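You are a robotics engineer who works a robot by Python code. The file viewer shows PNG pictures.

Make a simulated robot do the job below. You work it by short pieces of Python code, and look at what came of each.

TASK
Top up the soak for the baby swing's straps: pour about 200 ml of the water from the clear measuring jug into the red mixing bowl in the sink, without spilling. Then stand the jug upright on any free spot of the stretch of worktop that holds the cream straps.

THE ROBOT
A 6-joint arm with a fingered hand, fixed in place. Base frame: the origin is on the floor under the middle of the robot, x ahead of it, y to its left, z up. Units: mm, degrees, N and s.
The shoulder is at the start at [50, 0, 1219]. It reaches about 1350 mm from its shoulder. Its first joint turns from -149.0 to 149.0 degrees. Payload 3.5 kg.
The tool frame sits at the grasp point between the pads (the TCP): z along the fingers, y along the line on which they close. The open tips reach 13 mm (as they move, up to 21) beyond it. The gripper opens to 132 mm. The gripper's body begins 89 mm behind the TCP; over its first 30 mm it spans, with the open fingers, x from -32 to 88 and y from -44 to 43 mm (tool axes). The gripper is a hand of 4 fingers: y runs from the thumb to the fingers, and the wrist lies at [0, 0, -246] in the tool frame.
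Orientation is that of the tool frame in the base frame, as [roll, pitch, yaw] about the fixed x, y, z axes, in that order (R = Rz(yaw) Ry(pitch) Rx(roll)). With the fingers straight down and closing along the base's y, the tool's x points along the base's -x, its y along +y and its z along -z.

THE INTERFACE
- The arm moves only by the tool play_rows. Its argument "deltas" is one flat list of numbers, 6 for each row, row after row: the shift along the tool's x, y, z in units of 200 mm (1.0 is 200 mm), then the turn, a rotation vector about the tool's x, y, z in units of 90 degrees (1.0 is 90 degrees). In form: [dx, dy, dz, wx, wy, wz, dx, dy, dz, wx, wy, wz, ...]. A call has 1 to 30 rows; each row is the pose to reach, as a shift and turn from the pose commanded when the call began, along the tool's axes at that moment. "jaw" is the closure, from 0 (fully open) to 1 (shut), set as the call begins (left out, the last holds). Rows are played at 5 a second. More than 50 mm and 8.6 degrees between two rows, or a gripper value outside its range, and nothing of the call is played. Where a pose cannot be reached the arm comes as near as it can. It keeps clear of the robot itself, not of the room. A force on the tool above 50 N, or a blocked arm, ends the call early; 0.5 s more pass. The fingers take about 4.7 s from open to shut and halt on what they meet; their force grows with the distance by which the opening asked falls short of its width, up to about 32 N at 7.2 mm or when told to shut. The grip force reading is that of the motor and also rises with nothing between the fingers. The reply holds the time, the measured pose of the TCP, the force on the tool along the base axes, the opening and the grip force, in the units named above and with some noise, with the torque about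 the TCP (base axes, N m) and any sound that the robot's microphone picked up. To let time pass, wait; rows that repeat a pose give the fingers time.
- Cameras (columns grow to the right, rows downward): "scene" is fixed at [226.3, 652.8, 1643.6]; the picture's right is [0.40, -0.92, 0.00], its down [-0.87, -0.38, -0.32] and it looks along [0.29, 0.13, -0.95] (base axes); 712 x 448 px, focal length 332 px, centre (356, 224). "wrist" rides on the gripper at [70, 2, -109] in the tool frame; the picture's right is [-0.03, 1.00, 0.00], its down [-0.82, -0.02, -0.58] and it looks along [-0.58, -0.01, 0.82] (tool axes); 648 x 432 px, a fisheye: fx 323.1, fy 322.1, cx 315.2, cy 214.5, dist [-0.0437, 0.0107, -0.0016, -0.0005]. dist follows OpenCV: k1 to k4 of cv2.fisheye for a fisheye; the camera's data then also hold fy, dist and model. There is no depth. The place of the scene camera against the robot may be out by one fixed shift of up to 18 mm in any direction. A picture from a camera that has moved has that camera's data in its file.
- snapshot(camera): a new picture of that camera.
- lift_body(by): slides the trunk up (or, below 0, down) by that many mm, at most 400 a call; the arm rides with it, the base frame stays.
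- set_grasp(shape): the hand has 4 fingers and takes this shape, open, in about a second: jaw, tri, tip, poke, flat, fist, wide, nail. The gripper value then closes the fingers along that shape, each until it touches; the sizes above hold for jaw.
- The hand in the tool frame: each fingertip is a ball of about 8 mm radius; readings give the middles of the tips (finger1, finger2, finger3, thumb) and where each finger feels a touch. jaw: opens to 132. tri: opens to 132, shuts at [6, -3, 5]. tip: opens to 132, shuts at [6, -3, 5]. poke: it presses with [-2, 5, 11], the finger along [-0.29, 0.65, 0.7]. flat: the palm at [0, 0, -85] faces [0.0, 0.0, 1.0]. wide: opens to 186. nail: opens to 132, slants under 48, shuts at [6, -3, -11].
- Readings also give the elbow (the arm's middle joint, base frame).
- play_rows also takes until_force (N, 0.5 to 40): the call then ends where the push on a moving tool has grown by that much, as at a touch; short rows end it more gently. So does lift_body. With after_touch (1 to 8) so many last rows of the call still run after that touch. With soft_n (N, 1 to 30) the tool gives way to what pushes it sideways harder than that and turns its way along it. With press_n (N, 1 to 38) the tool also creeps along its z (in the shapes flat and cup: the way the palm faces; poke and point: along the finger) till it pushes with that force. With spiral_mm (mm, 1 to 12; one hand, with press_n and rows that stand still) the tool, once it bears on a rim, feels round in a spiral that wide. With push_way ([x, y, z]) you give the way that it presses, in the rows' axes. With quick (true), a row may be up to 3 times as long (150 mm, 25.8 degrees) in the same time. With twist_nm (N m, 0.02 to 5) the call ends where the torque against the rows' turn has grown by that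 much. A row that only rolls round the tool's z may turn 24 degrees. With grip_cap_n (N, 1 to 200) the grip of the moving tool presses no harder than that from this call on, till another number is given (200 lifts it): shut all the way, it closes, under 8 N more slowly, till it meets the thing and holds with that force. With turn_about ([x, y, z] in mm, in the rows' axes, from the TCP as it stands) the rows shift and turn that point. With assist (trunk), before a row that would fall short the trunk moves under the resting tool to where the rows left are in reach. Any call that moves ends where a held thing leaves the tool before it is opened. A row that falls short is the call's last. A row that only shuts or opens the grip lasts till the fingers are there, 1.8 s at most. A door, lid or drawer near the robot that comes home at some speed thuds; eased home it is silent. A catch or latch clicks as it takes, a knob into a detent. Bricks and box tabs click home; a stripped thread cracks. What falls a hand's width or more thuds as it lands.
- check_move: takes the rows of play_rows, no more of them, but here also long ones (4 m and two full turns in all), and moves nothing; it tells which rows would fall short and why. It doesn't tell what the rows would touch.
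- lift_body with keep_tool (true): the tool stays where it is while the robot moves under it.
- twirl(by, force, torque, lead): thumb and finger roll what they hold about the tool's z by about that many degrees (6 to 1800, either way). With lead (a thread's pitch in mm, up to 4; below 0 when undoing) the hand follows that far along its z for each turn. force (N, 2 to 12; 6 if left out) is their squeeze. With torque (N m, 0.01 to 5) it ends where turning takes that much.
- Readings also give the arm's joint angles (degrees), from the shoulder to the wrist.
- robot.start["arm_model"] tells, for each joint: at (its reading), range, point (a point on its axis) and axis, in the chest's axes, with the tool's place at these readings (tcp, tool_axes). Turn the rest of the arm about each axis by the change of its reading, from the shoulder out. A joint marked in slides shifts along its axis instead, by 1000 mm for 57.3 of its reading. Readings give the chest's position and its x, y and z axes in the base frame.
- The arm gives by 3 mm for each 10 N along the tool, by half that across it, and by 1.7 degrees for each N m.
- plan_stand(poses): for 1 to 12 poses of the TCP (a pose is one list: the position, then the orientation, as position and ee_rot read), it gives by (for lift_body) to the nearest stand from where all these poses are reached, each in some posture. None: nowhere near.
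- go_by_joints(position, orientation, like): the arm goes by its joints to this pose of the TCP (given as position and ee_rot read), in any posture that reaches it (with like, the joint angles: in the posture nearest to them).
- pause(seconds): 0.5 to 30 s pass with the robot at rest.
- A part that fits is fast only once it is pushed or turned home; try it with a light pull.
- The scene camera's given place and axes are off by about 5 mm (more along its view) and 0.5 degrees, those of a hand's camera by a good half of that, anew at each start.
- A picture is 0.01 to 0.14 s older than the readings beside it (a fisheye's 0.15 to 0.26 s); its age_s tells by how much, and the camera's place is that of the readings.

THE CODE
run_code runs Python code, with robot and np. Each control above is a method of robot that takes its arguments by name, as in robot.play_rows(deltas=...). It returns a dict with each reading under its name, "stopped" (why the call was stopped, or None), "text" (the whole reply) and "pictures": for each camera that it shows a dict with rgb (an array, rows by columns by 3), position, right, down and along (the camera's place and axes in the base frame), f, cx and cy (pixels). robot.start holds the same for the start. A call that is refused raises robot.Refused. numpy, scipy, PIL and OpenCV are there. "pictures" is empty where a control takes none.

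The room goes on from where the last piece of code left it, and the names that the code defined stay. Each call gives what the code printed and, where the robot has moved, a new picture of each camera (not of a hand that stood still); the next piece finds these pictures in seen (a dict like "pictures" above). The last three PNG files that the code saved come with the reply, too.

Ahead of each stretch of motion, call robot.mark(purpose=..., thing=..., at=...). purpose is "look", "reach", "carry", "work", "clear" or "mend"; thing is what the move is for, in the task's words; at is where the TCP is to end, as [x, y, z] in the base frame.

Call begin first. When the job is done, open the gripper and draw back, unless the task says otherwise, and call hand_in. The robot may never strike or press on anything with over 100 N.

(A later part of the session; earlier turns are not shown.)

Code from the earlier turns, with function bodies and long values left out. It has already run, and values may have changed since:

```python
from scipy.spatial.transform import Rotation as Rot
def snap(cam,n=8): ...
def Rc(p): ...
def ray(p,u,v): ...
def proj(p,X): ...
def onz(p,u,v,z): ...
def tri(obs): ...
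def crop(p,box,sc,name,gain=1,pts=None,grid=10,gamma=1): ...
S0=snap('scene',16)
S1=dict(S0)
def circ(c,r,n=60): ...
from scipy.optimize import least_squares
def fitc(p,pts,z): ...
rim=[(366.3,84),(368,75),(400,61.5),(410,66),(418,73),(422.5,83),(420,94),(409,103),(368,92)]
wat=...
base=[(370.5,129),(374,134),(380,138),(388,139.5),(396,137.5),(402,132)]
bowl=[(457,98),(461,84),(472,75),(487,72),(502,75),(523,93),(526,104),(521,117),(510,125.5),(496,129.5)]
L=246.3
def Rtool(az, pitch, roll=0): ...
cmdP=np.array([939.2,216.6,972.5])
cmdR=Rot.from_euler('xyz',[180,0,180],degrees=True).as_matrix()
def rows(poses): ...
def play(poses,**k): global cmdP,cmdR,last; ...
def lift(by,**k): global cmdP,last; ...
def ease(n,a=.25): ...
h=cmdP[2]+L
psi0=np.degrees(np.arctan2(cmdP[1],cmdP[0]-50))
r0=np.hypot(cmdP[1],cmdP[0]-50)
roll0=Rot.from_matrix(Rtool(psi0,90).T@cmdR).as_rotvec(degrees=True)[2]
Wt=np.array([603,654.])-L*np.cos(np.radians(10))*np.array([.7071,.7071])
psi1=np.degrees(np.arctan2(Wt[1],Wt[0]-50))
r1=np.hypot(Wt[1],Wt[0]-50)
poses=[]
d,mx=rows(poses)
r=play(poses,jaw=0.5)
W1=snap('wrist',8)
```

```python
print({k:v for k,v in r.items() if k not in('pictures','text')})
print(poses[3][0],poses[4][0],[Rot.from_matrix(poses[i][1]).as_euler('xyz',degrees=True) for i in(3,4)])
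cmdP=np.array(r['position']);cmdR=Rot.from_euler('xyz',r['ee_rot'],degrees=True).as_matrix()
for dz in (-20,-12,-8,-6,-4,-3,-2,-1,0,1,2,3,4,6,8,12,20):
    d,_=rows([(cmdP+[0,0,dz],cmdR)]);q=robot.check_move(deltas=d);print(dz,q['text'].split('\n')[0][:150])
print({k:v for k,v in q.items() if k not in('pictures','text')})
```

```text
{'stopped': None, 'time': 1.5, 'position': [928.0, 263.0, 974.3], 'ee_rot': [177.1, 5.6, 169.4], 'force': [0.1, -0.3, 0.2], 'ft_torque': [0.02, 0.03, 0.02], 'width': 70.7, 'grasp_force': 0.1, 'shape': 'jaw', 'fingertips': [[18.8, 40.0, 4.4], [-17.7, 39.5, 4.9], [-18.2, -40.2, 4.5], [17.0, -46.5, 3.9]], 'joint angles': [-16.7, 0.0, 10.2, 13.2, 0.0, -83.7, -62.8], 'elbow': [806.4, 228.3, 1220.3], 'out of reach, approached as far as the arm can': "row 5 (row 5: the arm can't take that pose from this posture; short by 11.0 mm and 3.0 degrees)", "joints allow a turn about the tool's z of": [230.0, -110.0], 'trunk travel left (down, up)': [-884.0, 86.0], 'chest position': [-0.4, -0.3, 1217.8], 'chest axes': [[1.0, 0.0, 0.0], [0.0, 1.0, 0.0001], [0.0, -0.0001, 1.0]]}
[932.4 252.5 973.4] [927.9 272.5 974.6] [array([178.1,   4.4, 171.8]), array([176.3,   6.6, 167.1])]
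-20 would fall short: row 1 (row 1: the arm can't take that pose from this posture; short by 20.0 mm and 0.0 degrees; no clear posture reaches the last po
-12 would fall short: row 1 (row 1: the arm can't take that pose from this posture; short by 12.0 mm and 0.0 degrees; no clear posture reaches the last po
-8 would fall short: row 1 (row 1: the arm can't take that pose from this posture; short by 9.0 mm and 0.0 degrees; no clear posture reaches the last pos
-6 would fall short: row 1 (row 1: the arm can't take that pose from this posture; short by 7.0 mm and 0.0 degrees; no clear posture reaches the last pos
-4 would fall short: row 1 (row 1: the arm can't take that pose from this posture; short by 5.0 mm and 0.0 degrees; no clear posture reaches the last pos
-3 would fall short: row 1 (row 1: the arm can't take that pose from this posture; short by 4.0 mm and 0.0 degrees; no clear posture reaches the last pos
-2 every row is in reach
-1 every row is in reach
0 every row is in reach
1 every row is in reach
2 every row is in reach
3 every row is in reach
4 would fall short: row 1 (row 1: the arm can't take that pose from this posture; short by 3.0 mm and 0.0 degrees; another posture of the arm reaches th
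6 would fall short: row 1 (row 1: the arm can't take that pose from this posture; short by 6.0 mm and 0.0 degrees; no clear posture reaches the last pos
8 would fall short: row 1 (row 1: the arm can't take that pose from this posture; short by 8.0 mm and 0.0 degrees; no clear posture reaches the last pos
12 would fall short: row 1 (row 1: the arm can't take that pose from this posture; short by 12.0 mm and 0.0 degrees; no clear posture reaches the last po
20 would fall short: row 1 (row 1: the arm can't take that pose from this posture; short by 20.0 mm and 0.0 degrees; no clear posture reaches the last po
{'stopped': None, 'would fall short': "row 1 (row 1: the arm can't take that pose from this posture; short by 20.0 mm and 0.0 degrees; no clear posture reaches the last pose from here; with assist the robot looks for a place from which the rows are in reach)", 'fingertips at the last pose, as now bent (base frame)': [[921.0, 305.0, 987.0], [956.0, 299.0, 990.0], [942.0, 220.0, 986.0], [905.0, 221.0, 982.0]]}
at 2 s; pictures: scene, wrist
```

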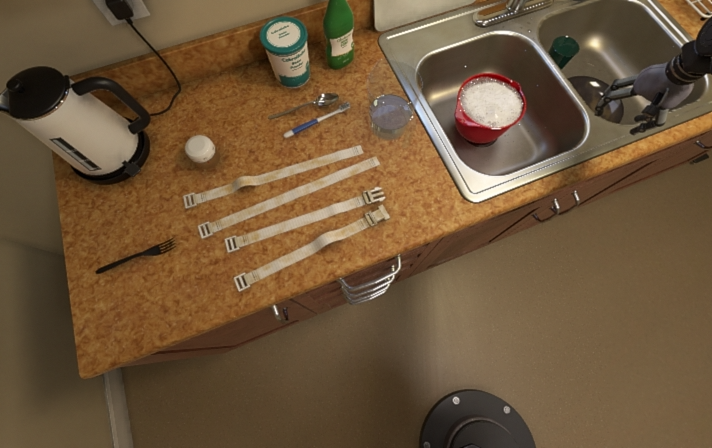

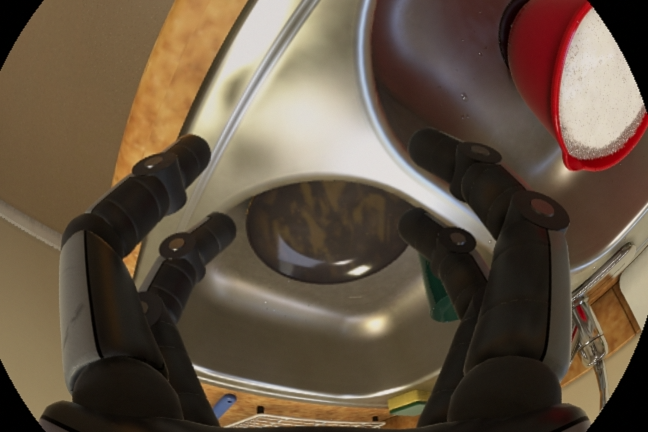

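```python
import time
def okp(P,R):
    d,_=rows([(P,R)]);return 'would fall short' not in robot.check_move(deltas=d)
def band(P,R,n=7):
    z0=None
    for z in (0,2.5,-2.5,5,-5,8,-8):
        if okp(P+[0,0,z],R): z0=z;break
    if z0 is None: return None
    out=[]
    for sg in(1,-1):
        a,b=z0,z0+sg*6.5
        for _ in range(n):
            m=(a+b)/2
            if okp(P+[0,0,m],R):a=m
            else:b=m
        out.append((a+b)/2)
    return out
W_=cmdP-L*cmdR[:,2];h=W_[2]
def angs(R):
    z=R[:,2];az=np.degrees(np.arctan2(z[1],z[0]));pt=np.degrees(np.arcsin(-z[2]))
    return az,pt,Rot.from_matrix(Rtool(az,pt).T@R).as_rotvec(degrees=True)[2]
az0,pt0,roll0=angs(cmdR);psi0=np.degrees(np.arctan2(W_[1],W_[0]-50));r0=np.hypot(W_[1],W_[0]-50);print(W_,az0,pt0,roll0,psi0,r0)
poses=[]
for t in ease(30,.18):
    psi=psi0+(psi1-psi0)*t;rr=r0+(r1-r0)*t
    R=Rtool(az0+(45-az0)*t,pt0+(10-pt0)*t,roll0*(1-t))
    W=np.array([50+rr*np.cos(np.radians(psi)),rr*np.sin(np.radians(psi)),h]);poses.append((W+L*R[:,2],R))
t0=time.time()
bs=[]
for i in (0,4,8,12,16,20,24,29):
    b=band(*poses[i]);bs.append((i,np.mean(b)));print(i,b,np.mean(b))
print(time.time()-t0)
```

```text
[ 902.1  255.2 1219.1] 16.83499694507756 83.69577929683446 -152.706866932034 16.67043781100157 889.4985657545651
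0 [3.376953125, -2.361328125] 0.5078125
4 [3.275390625, -1.955078125] 0.66015625
Traceback (most recent call last):
  File "code8", line 32, in <module>
    b=band(*poses[i]);bs.append((i,np.mean(b)));print(i,b,np.mean(b))
                                   ~~~~~~~^^^
TypeError: unsupported operand type(s) for /: 'NoneType' and 'int'
at 2 s; pictures: scene, wrist
```

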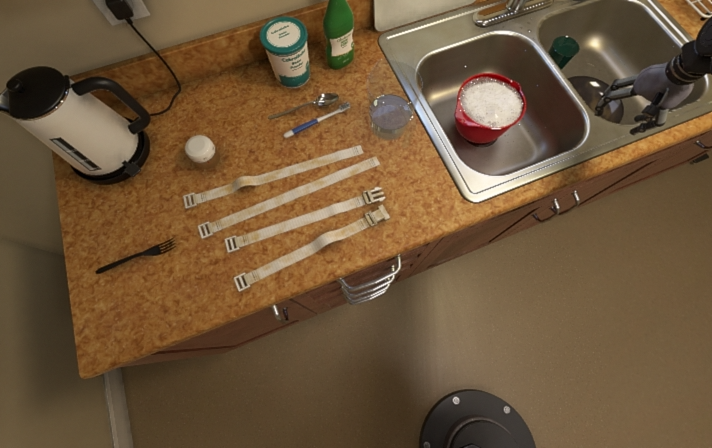

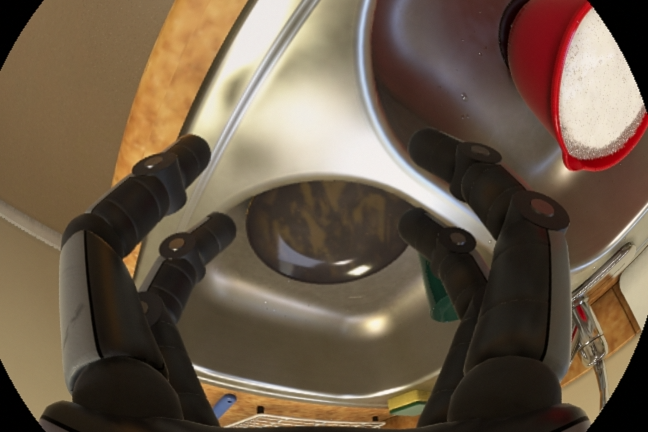

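```python
def okl(ps):
    d,_=rows(ps);return 'would fall short' not in robot.check_move(deltas=d)
def band(ps,i,n=6):
    P,R=ps[i];f=lambda z:okl(ps[:i]+[(P+[0,0,z],R)])
    if not f(0): return None
    out=[]
    for sg in(1,-1):
        a,b=0,sg*6.4
        for _ in range(n):
            m=(a+b)/2
            if f(m):a=m
            else:b=m
        out.append((a+b)/2)
    return out
poses=[(P+[0,0,.5],R) for P,R in poses]
t0=time.time();bs=[]
for i in (0,4,8,12,16,20,24,29):
    b=band(poses,i);print(i,b,b and np.mean(b))
    if b: bs.append((i,np.mean(b)))
print(time.time()-t0)
```

```text
0 [2.8500000000000005, -2.8500000000000005] 0.0
4 None None
8 None None
12 None None
16 None None
20 None None
24 None None
29 None None
4.840789318084717
at 2 s; pictures: scene, wrist
```

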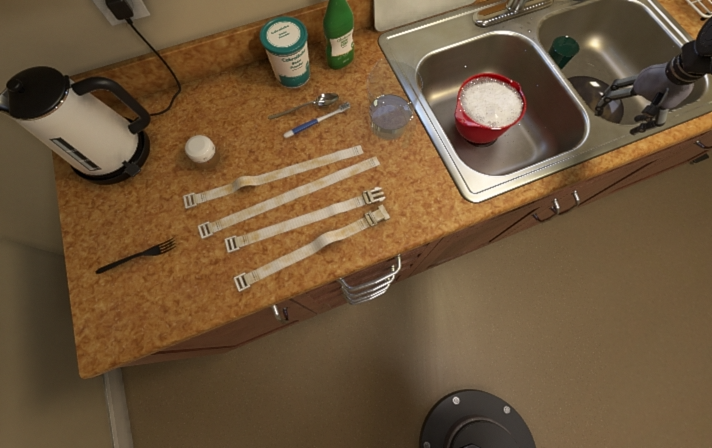

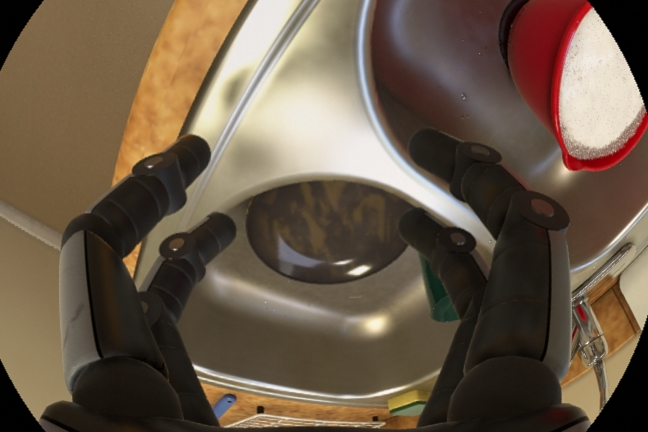

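```python
for dz in (-2,-1,-.5,0,.5,1,2):
    d,_=rows([(P+[0,0,dz],R) for P,R in poses]);print(dz,robot.check_move(deltas=d)['text'].split('\n')[0][:400])
for n in range(1,8):
    d,_=rows(poses[:n]);print(n,robot.check_move(deltas=d)['text'].split('\n')[0][:400])
```

```text
-2 would fall short: row 2, 3, 4, 5, 6, 7, 8, 9, 10, 11, 12, 13 (row 2: the arm can't take that pose from this posture; short by 6.0 mm and 2.0 degrees; no clear posture reaches the last pose from here; with assist the robot looks for a place from which the rows are in reach)
-1 would fall short: row 4, 5, 6, 7, 8, 9, 10, 11, 12 (row 4: the arm can't take that pose from this posture; short by 8.0 mm and 2.0 degrees; no clear posture reaches the last pose from here; with assist the robot looks for a place from which the rows are in reach)
-0.5 would fall short: row 5, 6, 7, 8, 9, 10, 11 (row 5: the arm can't take that pose from this posture; short by 20.0 mm and 5.0 degrees; no clear posture reaches the last pose from here; with assist the robot looks for a place from which the rows are in reach)
0 would fall short: row 5, 6, 7, 9 (row 5: the arm can't take that pose from this posture; short by 10.0 mm and 2.0 degrees; another posture of the arm reaches the last pose; with assist the robot looks for a place from which the rows are in reach)
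0.5 every row is in reach
1 every row is in reach
2 every row is in reach
1 every row is in reach
2 every row is in reach
3 every row is in reach
4 every row is in reach
5 would fall short: row 5 (row 5: the arm can't take that pose from this posture; short by 10.0 mm and 2.0 degrees; no clear posture reaches the last pose from here; it does with the tool turned by [-14.0, 6.0, -3.0] degrees about the base axes; with assist the robot looks for a place from which the rows are in reach)
6 would fall short: row 5, 6 (row 5: the arm can't take that pose from this posture; short by 10.0 mm and 2.0 degrees; no clear posture reaches the last pose from here; it does with the tool turned by [-9.0, 29.0, 0.0] degrees about the base axes; with assist the robot looks for a place from which the rows are in reach)
7 would fall short: row 5, 6, 7 (row 5: the arm can't take that pose from this posture; short by 10.0 mm and 2.0 degrees; no clear posture reaches the last pose from here; it does with the tool turned by [-24.0, 16.0, -6.0] degrees about the base axes; with assist the robot looks for a place from which the rows are in reach)
at 2 s; pictures: scene, wrist
```

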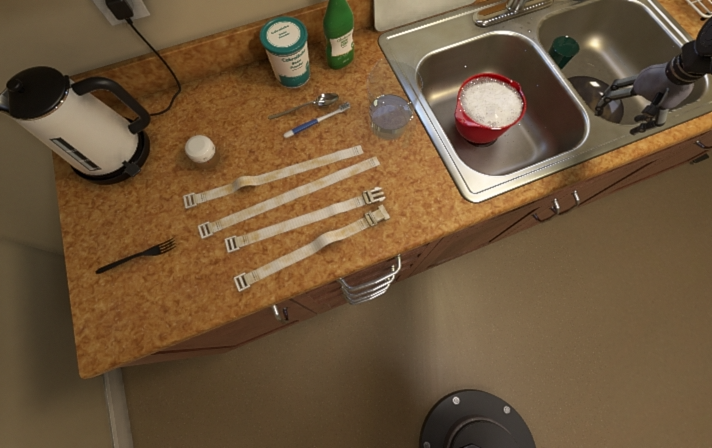

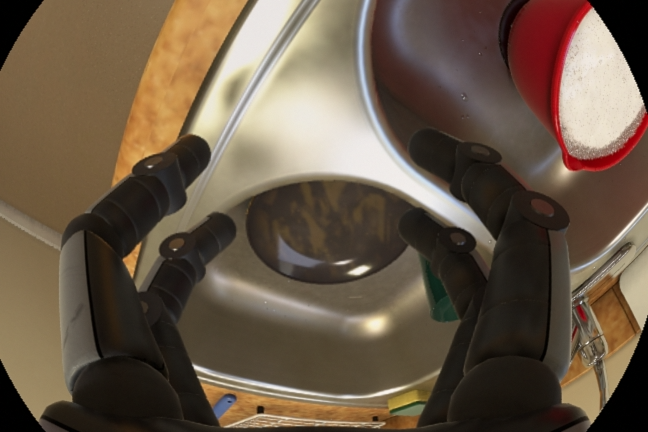

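```python
def scan(ps,zs=np.arange(-3,3.6,.5)):
    ok=[z for z in zs if okl([(P+[0,0,z],R) for P,R in ps])];return ok
print(scan(poses))
def swing(ts):
    out=[]
    for t in ts:
        psi=psi0+(psi1-psi0)*t;rr=r0+(r1-r0)*t
        R=Rtool(az0+(45-az0)*t,pt0+(10-pt0)*t,roll0*(1-t))
        W=np.array([50+rr*np.cos(np.radians(psi)),rr*np.sin(np.radians(psi)),h+.5]);out.append((W+L*R[:,2],R))
    return out
print('half speed',scan(swing(np.arange(1,21)*.02)))
print('quarter speed',scan(swing(np.arange(1,21)*.01)))
```

```text
[np.float64(0.5), np.float64(1.0), np.float64(1.5), np.float64(2.0), np.float64(2.5)]
half speed [np.float64(0.0), np.float64(0.5), np.float64(1.0), np.float64(1.5), np.float64(2.0)]
quarter speed [np.float64(0.0), np.float64(0.5), np.float64(1.0), np.float64(1.5), np.float64(2.0), np.float64(2.5)]
at 2 s; pictures: scene, wrist
```

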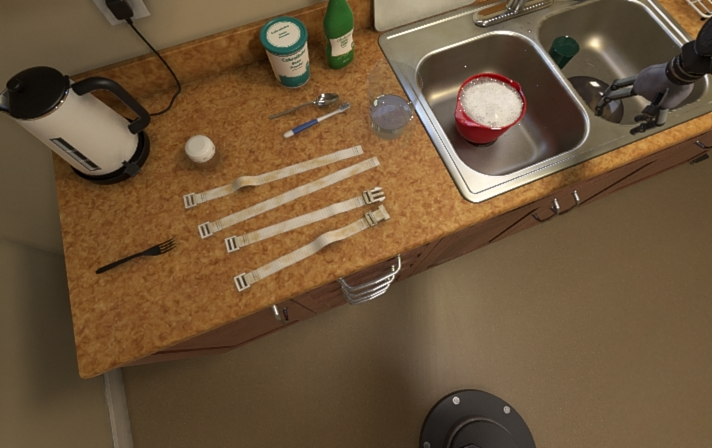

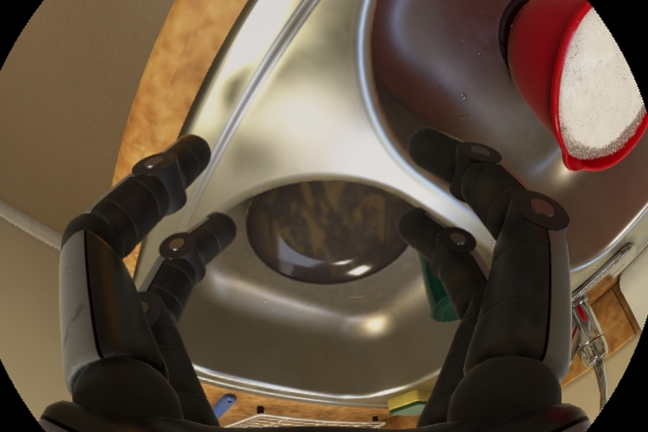

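```python
def play(poses,**k):
    global cmdP,cmdR,last
    d,mx=rows(poses);last=robot.play_rows(deltas=d,**k)
    last['short']=any('out of reach' in x for x in last)
    if last['stopped'] or last['short']:
        print('STOPPED/SHORT',last['stopped']);cmdP=np.array(last['position']);cmdR=Rot.from_euler('xyz',last['ee_rot'],degrees=True).as_matrix()
    else: cmdP,cmdR=np.array(poses[-1][0]),np.array(poses[-1][1])
    return last
robot.mark(purpose='reach',thing='clear measuring jug',at=[603,654,1178])
r=play([(P+[0,0,1.5],R) for P,R in poses]);print(r['text'],cmdP)
W2=snap('wrist',8);S2=snap('scene',8);r2_=r
crop(W2,(0,0,648,432),2,'a.png',grid=20,gamma=.8)
crop(W2,(215,100,415,340),4,'b.png',grid=10,gain=1.6)
```

```text
time: 7.8
position: [605.2, 653.2, 1176.6]
ee_rot: [179.9, -79.8, 45.1]
force: [-0.1, 0.3, 0.5]
ft_torque: [-0.01, 0.01, 0.0]
width: 65.6
grasp_force: 0.0
shape: jaw
fingertips: [[18.0, 40.6, 4.4], [-17.5, 40.0, 5.0], [-18.0, -41.0, 4.8], [18.4, -41.5, 6.2]]
joint angles: [-51.5, 0.0, 2.6, 5.2, -32.3, -12.1, 122.8]
elbow: [371.7, 401.3, 1218.3]
joints allow a turn about the tool's z of: [50.0, -290.0]
trunk travel left (down, up): [-884.0, 86.0]
chest position: [-0.5, -0.2, 1217.8]
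chest axes: [[1.0, 0.0, 0.0001], [0.0, 1.0, 0.0], [-0.0001, 0.0, 1.0]] [ 603.   654.  1178.3]
at 8 s; pictures: scene, wrist, a.png, b.png
```

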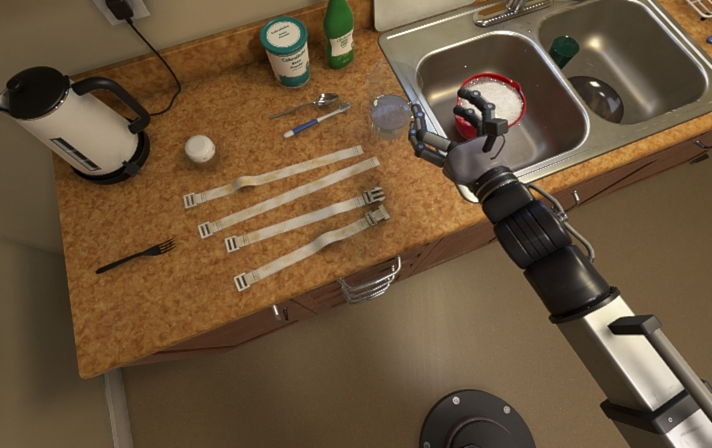

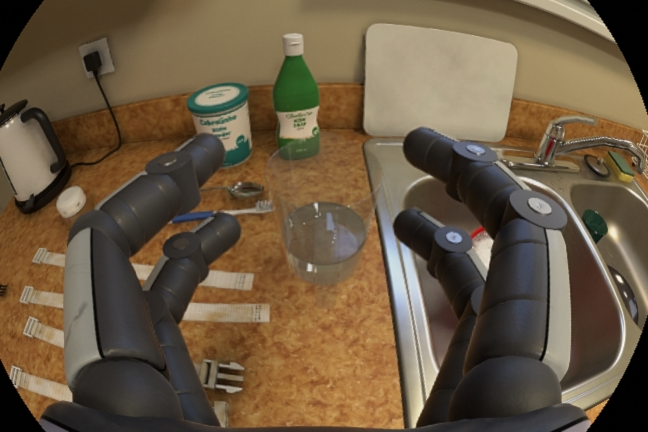

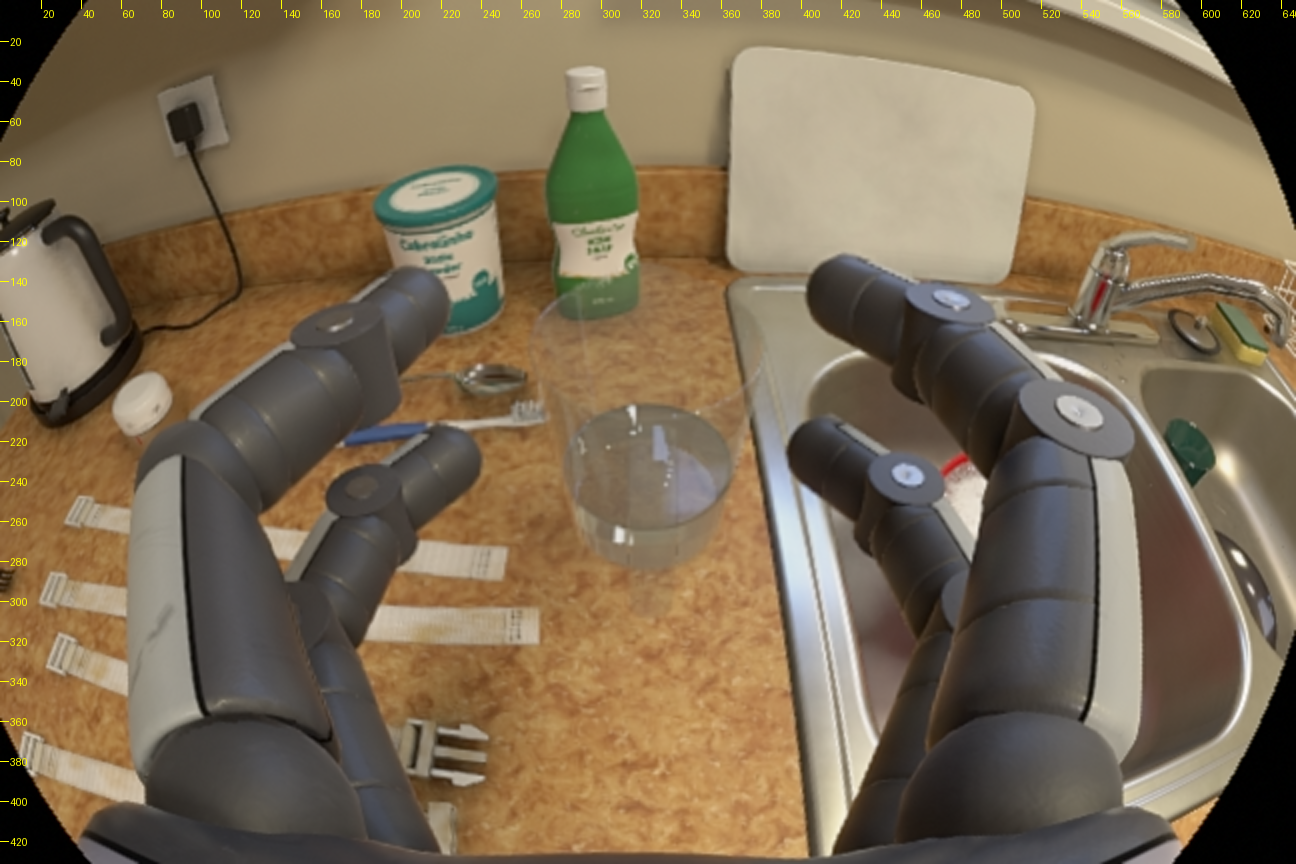

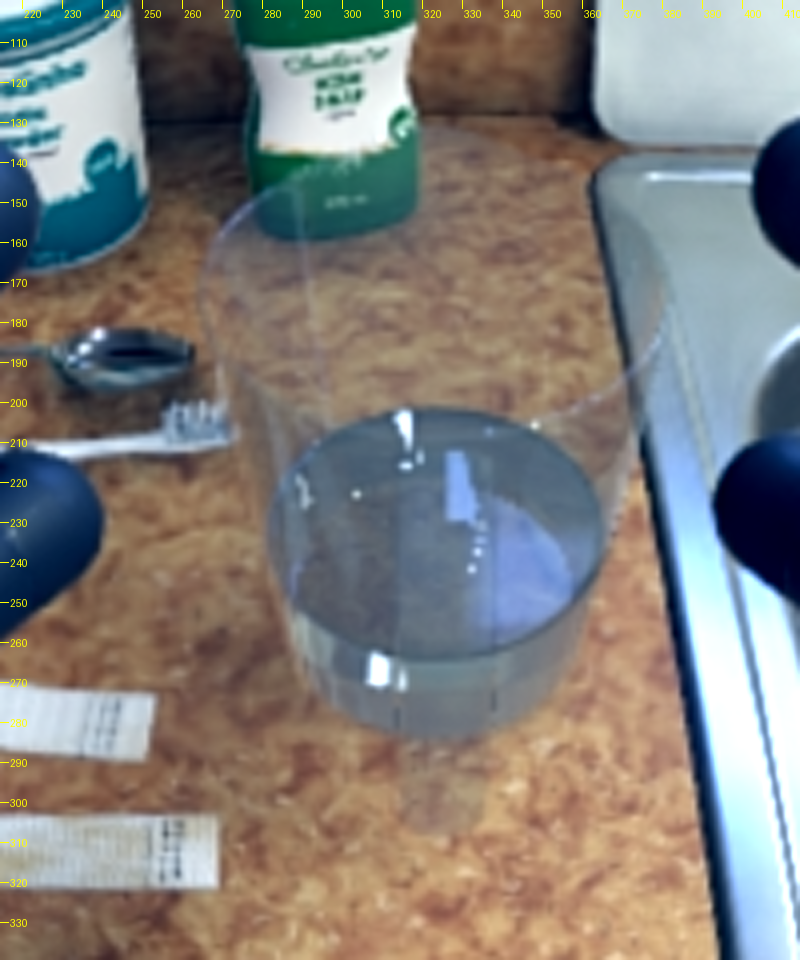

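```python
W2=snap('wrist',24)
crop(W2,(270,180,380,320),8,'a.png',grid=10,gain=2.2)
crop(W2,(150,170,290,400),5,'b.png',grid=10)
crop(S0,(290,85,410,230),7,'c.png',grid=10)
```

```text
at 8 s; pictures: a.png, b.png, c.png
```

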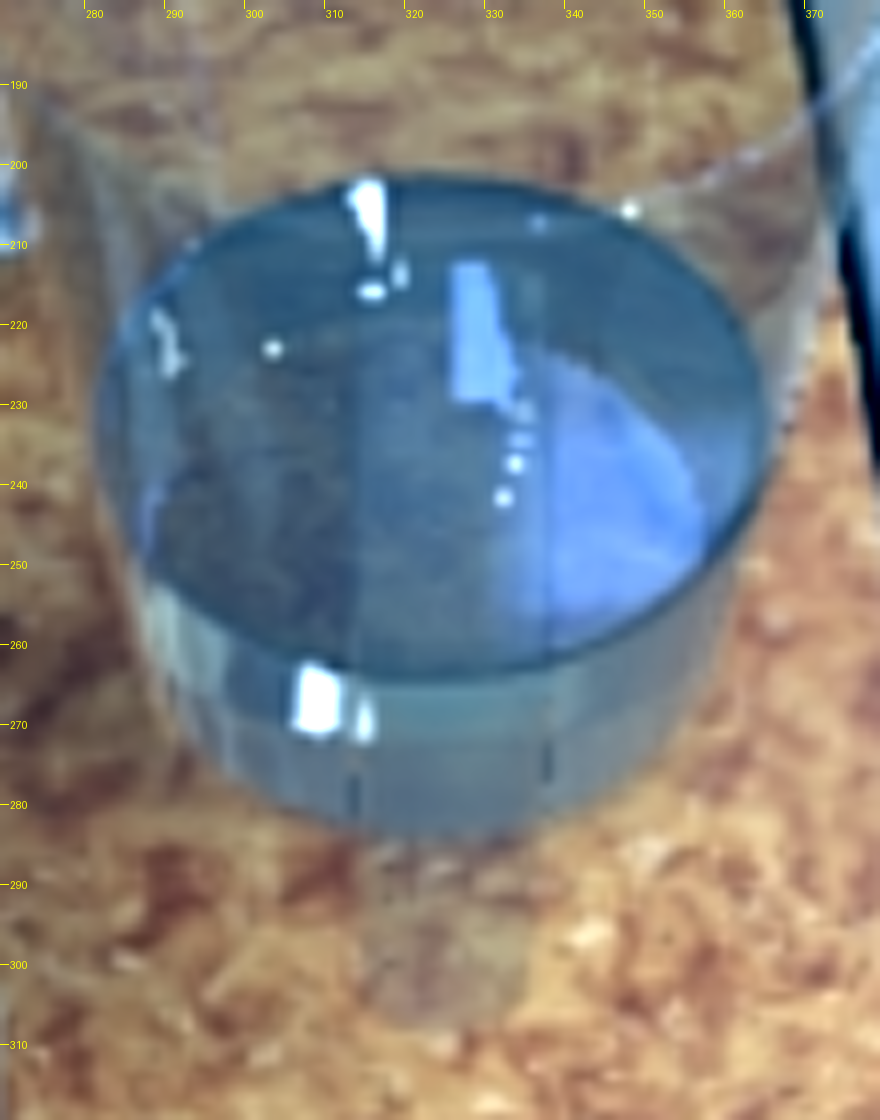

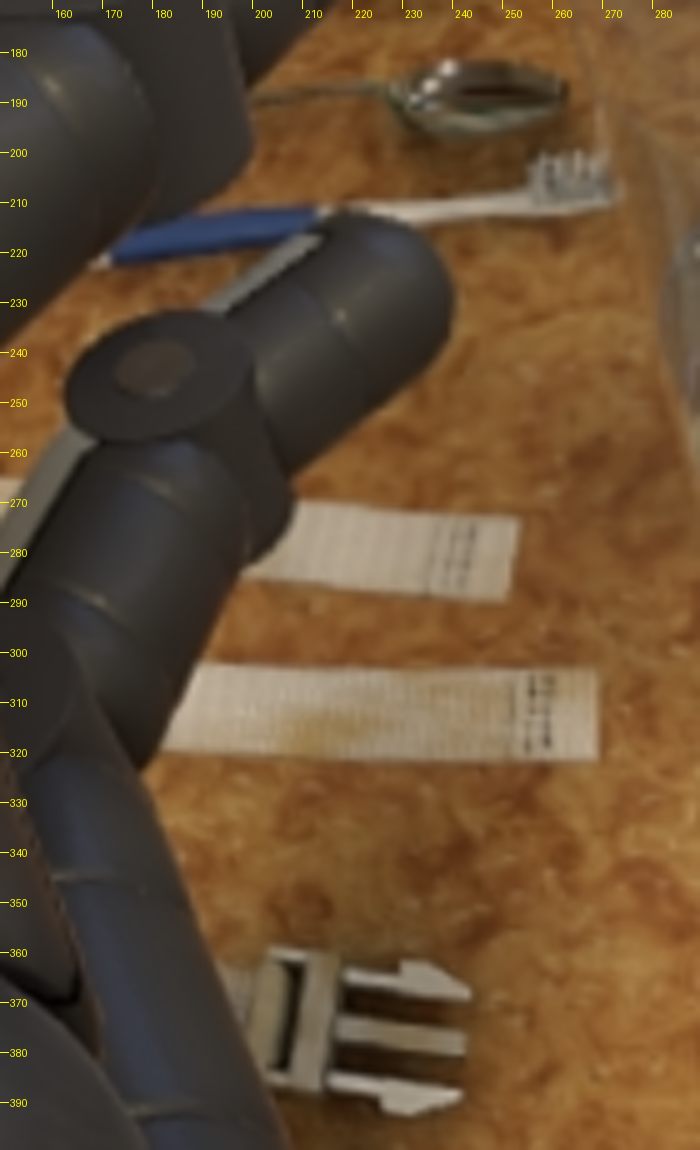

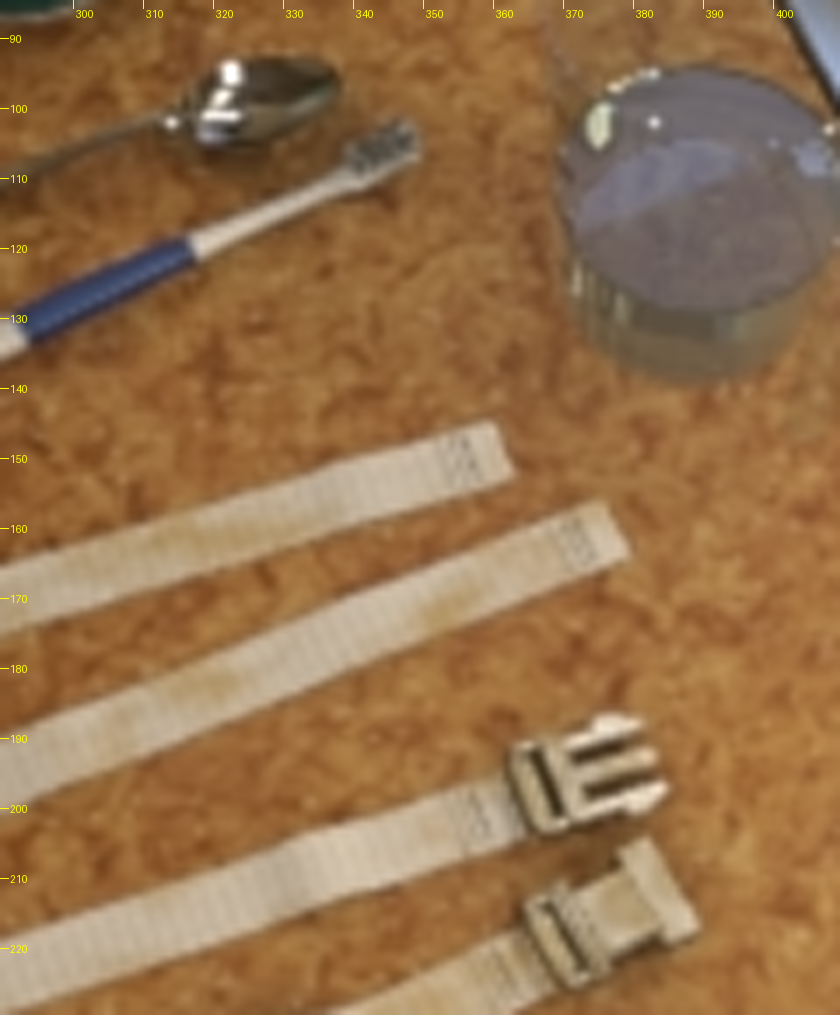

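```python
cor=[((359.8,144.5),(253.5,273)),((363,152.3),(251.3,290)),((375.7,156),(269,303.3)),((379.7,164),(269,321.5)),((316.7,120),(213,213.5)),((383.5,192.7),(242.5,378)),((338,96),(263,187.5)),((190,201),(40,255)),((205,230),(26,294.5)),((231,243.5),(30,326)),((241.5,282),(15,375))]
for a,b in cor: print(tri([(S1,*a),(W2,*b)]))
print('spout',tri([(S1,381,58.5),(W2,321,131)]))
print('handle end',tri([(S1,405,147),(W2,325,308)]))
rimw=[(264.5,170),(268,158),(277,149.5),(365,147.5),(376,159),(381,172),(378,185),(364,199),(348,205.7),(275,193)]
watw=[(281.3,232),(286,218),(300,206.5),(324,201.2),(345,205.5),(360,218),(365.3,233),(359,249),(345,260.3),(323,264.5),(300,260),(287,249)]
basew=[(292,270),(300,278.5),(312,283),(324,284.3),(340,281.5),(352,274)]
for z in (1050,1060,1070): print('rim',z,fitc(S1,rim,z),fitc(W2,rimw,z))
for z in (955,965,975): print('wat',z,fitc(S1,wat,z),fitc(W2,watw,z))
for z in (905,915,925): print('base',z,fitc(S1,base,z),fitc(W2,basew,z))
Rt=Rot.from_euler('xyz',r['ee_rot'],degrees=True).as_matrix()
tips=np.array(r['position'])+np.array(r['fingertips'])@Rt.T
print(proj(W2,tips))
S2c=dict(S2);S2c['position']=S1['position']
crop(S2c,(395,70,535,200),7,'a.png',pts=proj(S2c,tips))
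```

```text
(array([642.1, 814.1, 913.5]), [np.float64(2.2693905147290128), np.float64(2.268775529894261)])
(array([625. , 798. , 910.7]), [np.float64(1.0658429646572696), np.float64(1.0646124524070575)])
(array([627.6, 765.2, 912.6]), [np.float64(1.938124346129382), np.float64(1.937486547172672)])
(array([612. , 747.9, 909.3]), [np.float64(1.3807377666424354), np.float64(1.3798381002691638)])
(array([660.7, 941.6, 922. ]), [np.float64(3.1788923295282796), np.float64(3.1782226810789145)])
(array([540.8, 710.4, 916.1]), [np.float64(1.7495027945734318), np.float64(1.7485547666715127)])
(array([744. , 917.8, 933.4]), [np.float64(4.927509288753594), np.float64(4.927265876906767)])
(array([ 342.7, 1121.8,  919.7]), [np.float64(5.137413253545881), np.float64(5.1366646632111275)])
(array([ 293.3, 1049.1,  921.7]), [np.float64(3.250704081398844), np.float64(3.2500349729194977)])
(array([288.5, 978.6, 920.8]), [np.float64(2.4950424726576164), np.float64(2.4943406097285736)])
(array([222.8, 916.1, 918.7]), [np.float64(3.439909577101638), np.float64(3.439525999253265)])
spout (array([ 776.5,  820.1, 1062.4]), [np.float64(3.3964182112486854), np.float64(3.3967166428170477)])
handle end (array([663.4, 704.1, 936.8]), [np.float64(0.33246794022025755), np.float64(0.33168226213655816)])
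rim 1050 (array([731.6, 772.3,  61.2]), np.float64(0.767463665438526)) (array([741.1, 781.2,  64.3]), np.float64(0.8942759403540226))
rim 1060 (array([722.9, 770.1,  60.2]), np.float64(0.7544469818320387)) (array([731.7, 772. ,  61.2]), np.float64(0.8522911544219124))
rim 1070 (array([714.2, 767.8,  59.1]), np.float64(0.7414302982255432)) (array([722.2, 762.8,  58.2]), np.float64(0.8103063684897919))
wat 955 (array([731.8, 772.3,  52. ]), np.float64(0.911838733066013)) (array([736.1, 776.2,  53.9]), np.float64(0.37002007070756654))
wat 965 (array([724.3, 770.4,  51.3]), np.float64(0.8985194410258834)) (array([729.7, 770. ,  52.1]), np.float64(0.35800643204823374))
wat 975 (array([716.8, 768.5,  50.5]), np.float64(0.8852001489857759)) (array([723.3, 763.9,  50.4]), np.float64(0.3459927933888818))
base 905 (array([727. , 773.7,  44.5]), np.float64(0.19957962738502155)) (array([737.2, 776.7,  51.6]), np.float64(0.4096767132344097))
base 915 (array([720. , 771.9,  43.9]), np.float64(0.19686277974842448)) (array([731.7, 771.4,  50.2]), np.float64(0.3982332296245288))
base 925 (array([713.1, 770.1,  43.3]), np.float64(0.19414593211182365)) (array([726.2, 766.1,  48.8]), np.float64(0.38678974601464594))
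[[418.  152. ]
 [405.5 223.4]
 [226.1 228.4]
 [210.5 154.3]]
at 8 s; pictures: a.png
```

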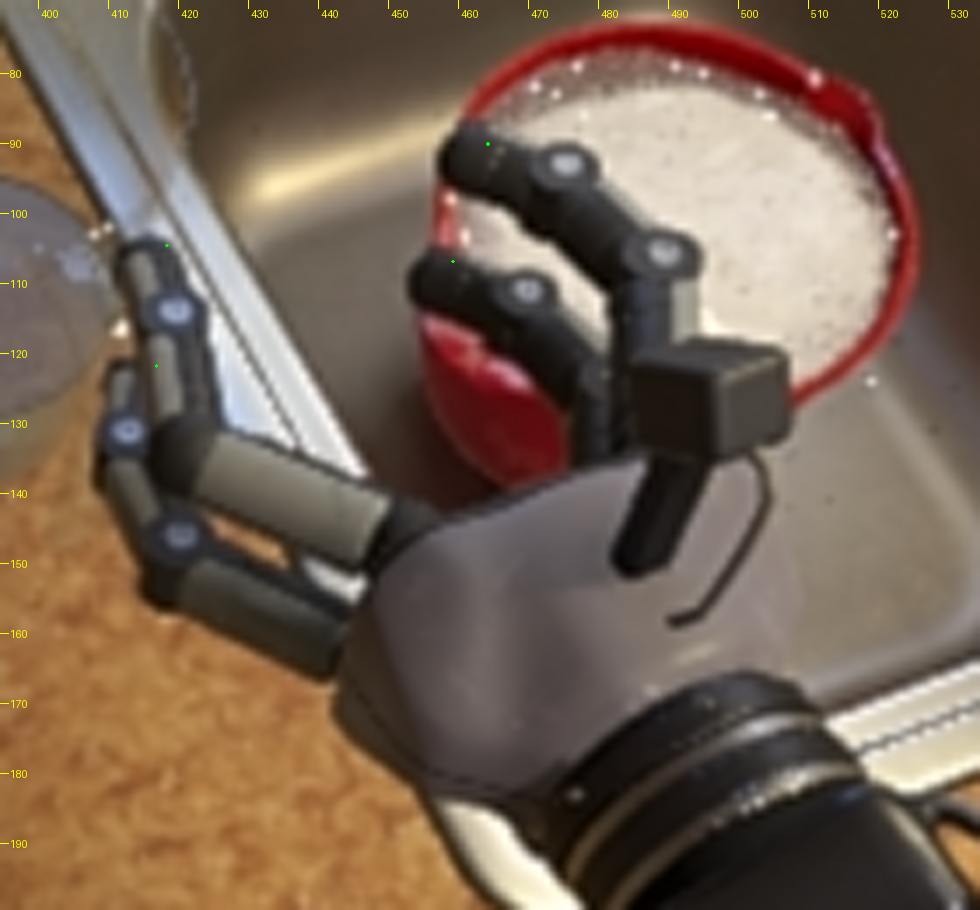

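```python
robot.mark(purpose='reach',thing='clear measuring jug',at=[605,653,1005])
r=lift(-172);print(r['text'])
W3=snap('wrist',24);S3=snap('scene',8);r3_=r
crop(W3,(215,20,435,320),4,'a.png',grid=10,gain=1.8)
crop(W3,(275,80,385,200),8,'b.png',grid=10,gain=2.5)
crop(W3,(275,190,385,320),8,'c.png',grid=10,gain=2.5)
```

```text
time: 10.1
position: [605.8, 652.9, 1003.8]
ee_rot: [179.8, -79.8, 45.3]
force: [0.1, 0.2, -0.3]
ft_torque: [0.0, -0.03, 0.04]
width: 65.6
grasp_force: 0.1
shape: jaw
fingertips: [[18.0, 40.6, 4.4], [-17.5, 40.0, 5.0], [-18.0, -41.0, 4.8], [18.4, -41.5, 6.2]]
joint angles: [-51.5, 0.0, 2.6, 5.2, -32.4, -12.0, 122.9]
elbow: [371.3, 405.2, 1046.4]
trunk travel left (down, up): [-712.0, 258.0]
chest position: [0.0, 0.6, 1046.8]
chest axes: [[1.0, 0.0, 0.0], [0.0, 1.0, -0.0001], [0.0, 0.0001, 1.0]]
at 10 s; pictures: scene, wrist, a.png, b.png, c.png
```

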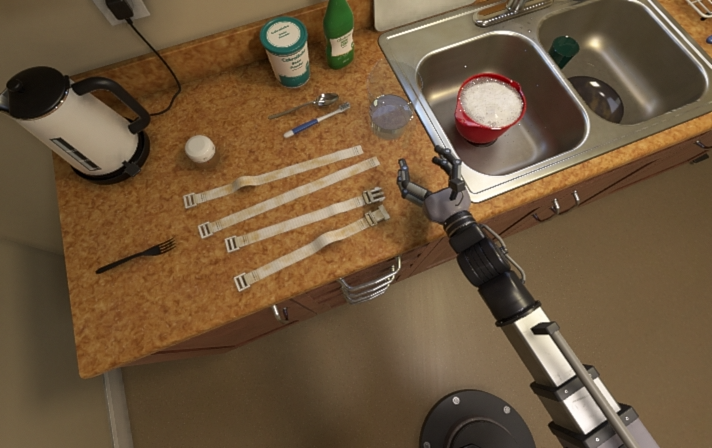

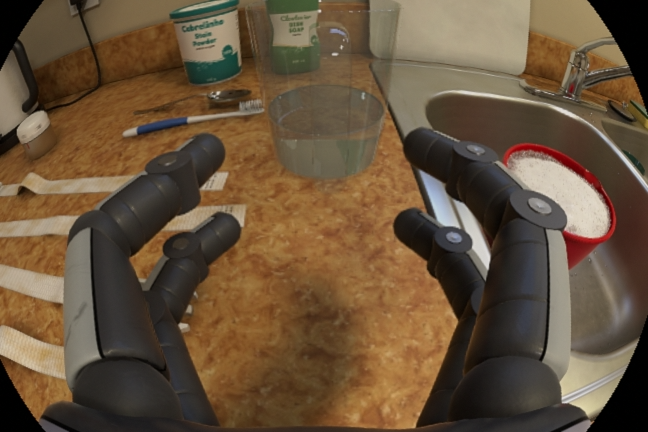

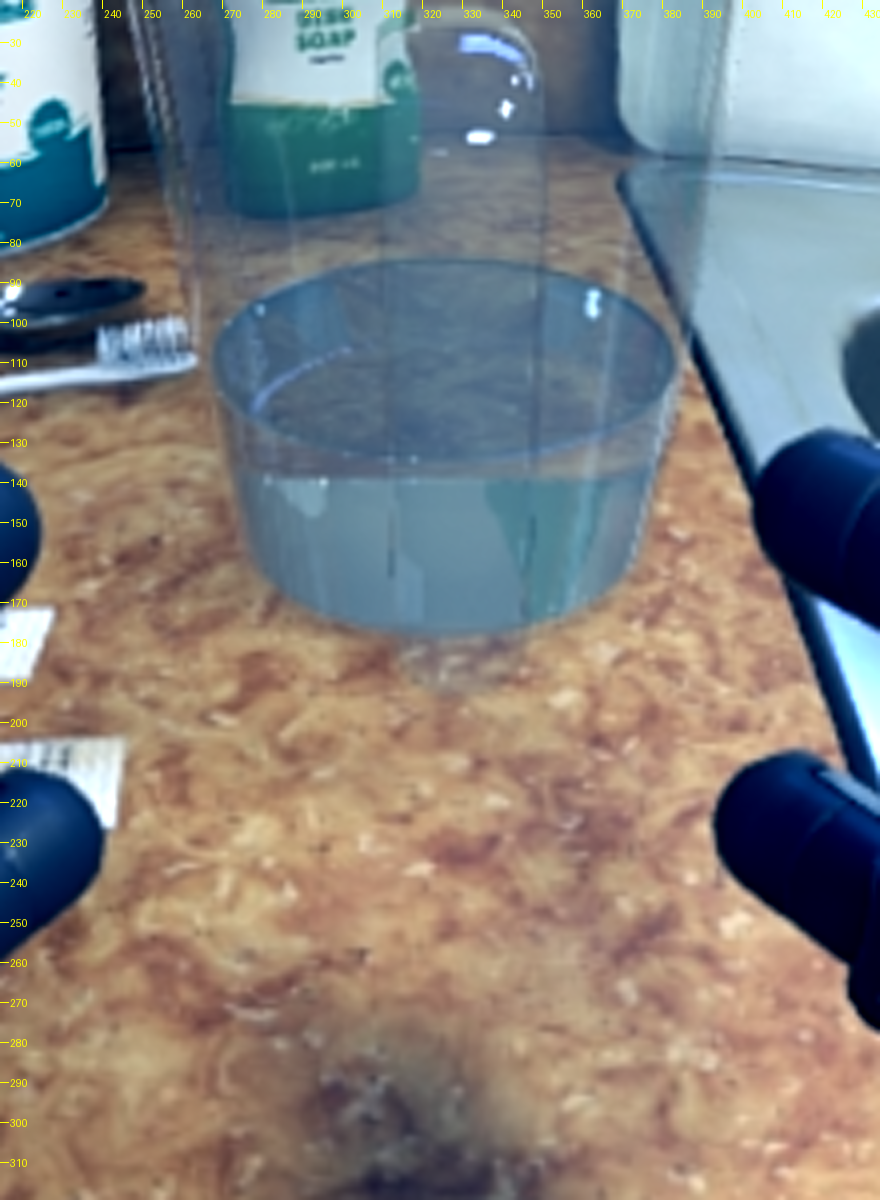

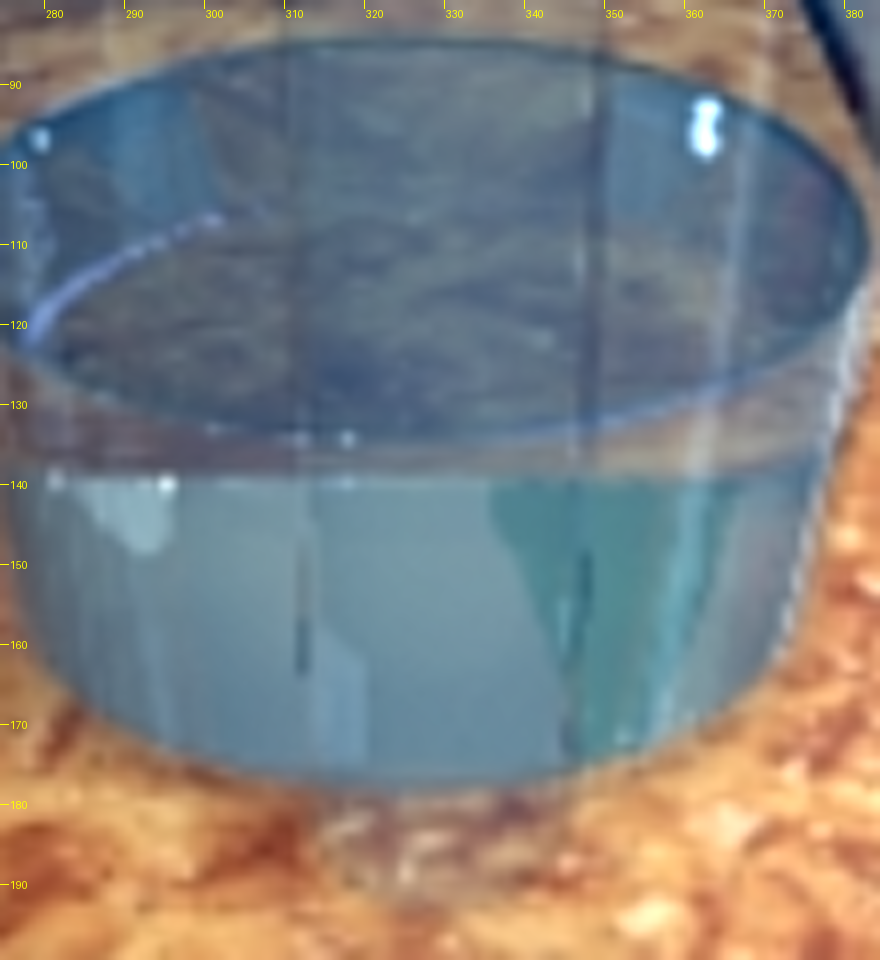

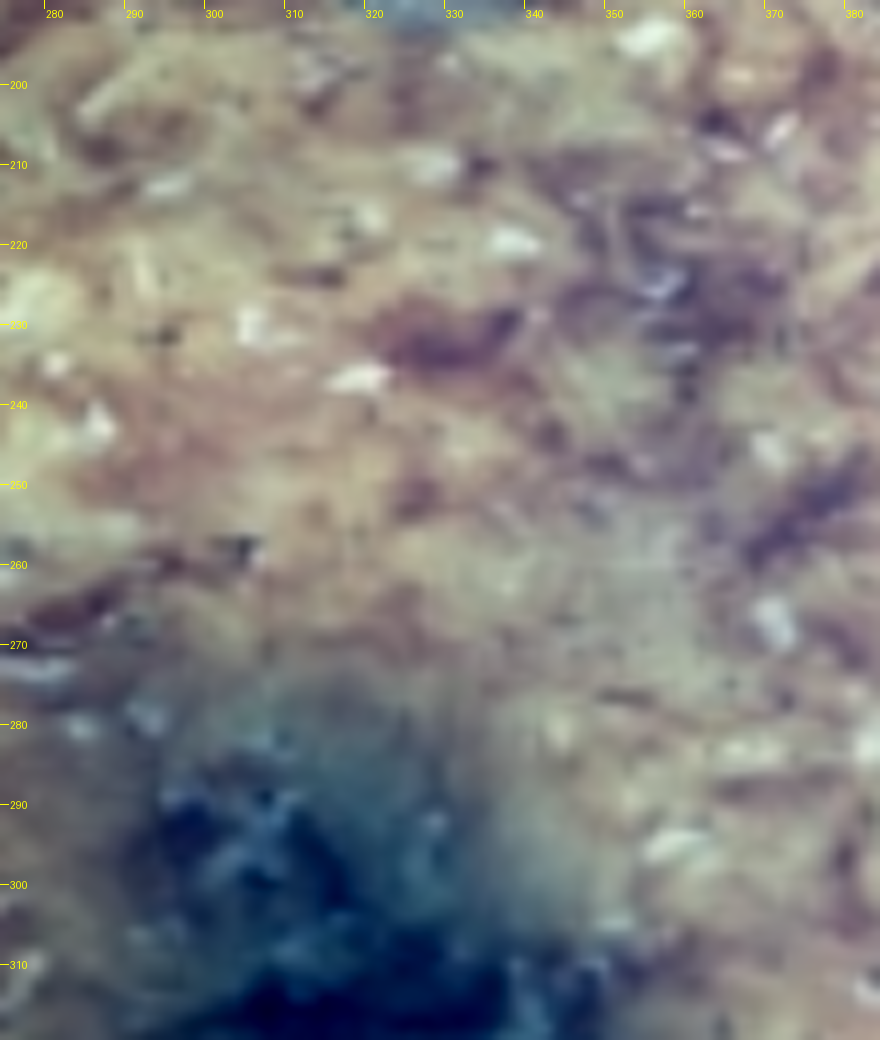

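```python
crop(W3,(235,0,415,110),7,'a.png',grid=10,gain=1.8,gamma=.8)
def tipsof(r):
    Rt=Rot.from_euler('xyz',r['ee_rot'],degrees=True).as_matrix();return np.array(r['position'])+np.array(r['fingertips'])@Rt.T
S3=snap('scene',30)
S3c=dict(S3);S3c['position']=S1['position']
crop(S3c,(360,85,480,215),8,'b.png',pts=proj(S3c,tipsof(r)))
# blue-ish chroma map to see the handle
a=S3['avg']*.65+S0['avg']*.35
m=(a[...,2]-0.62*a[...,1])
q=dict(S3);q['avg']=np.repeat(np.clip((m-np.median(m[140:160,380:395]))*7+60,0,255)[...,None],3,2)
crop(q,(360,50,440,155),10,'c.png')
print('handle end',tri([(W3,329,193),(W2,325,308)]))
for a_,b_ in [((228,171.3),(253.5,273)),((246,203.7),(269,303.3)),((243.5,226.3),(269,321.5))]: print(tri([(W3,*a_),(W2,*b_)]))
```

```text
handle end (array([663.2, 701.1, 941.2]), [np.float64(1.7605234850905747), np.float64(1.759990353245391)])
(array([646.9, 817.3, 909.5]), [np.float64(1.8996706904205656), np.float64(1.8988491348118766)])
(array([631.8, 766.9, 909.4]), [np.float64(2.248471059181305), np.float64(2.2478089902134992)])
(array([615.1, 747.8, 908.9]), [np.float64(2.262701912850377), np.float64(2.2620525987294813)])
at 10 s; pictures: a.png, b.png, c.png
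```

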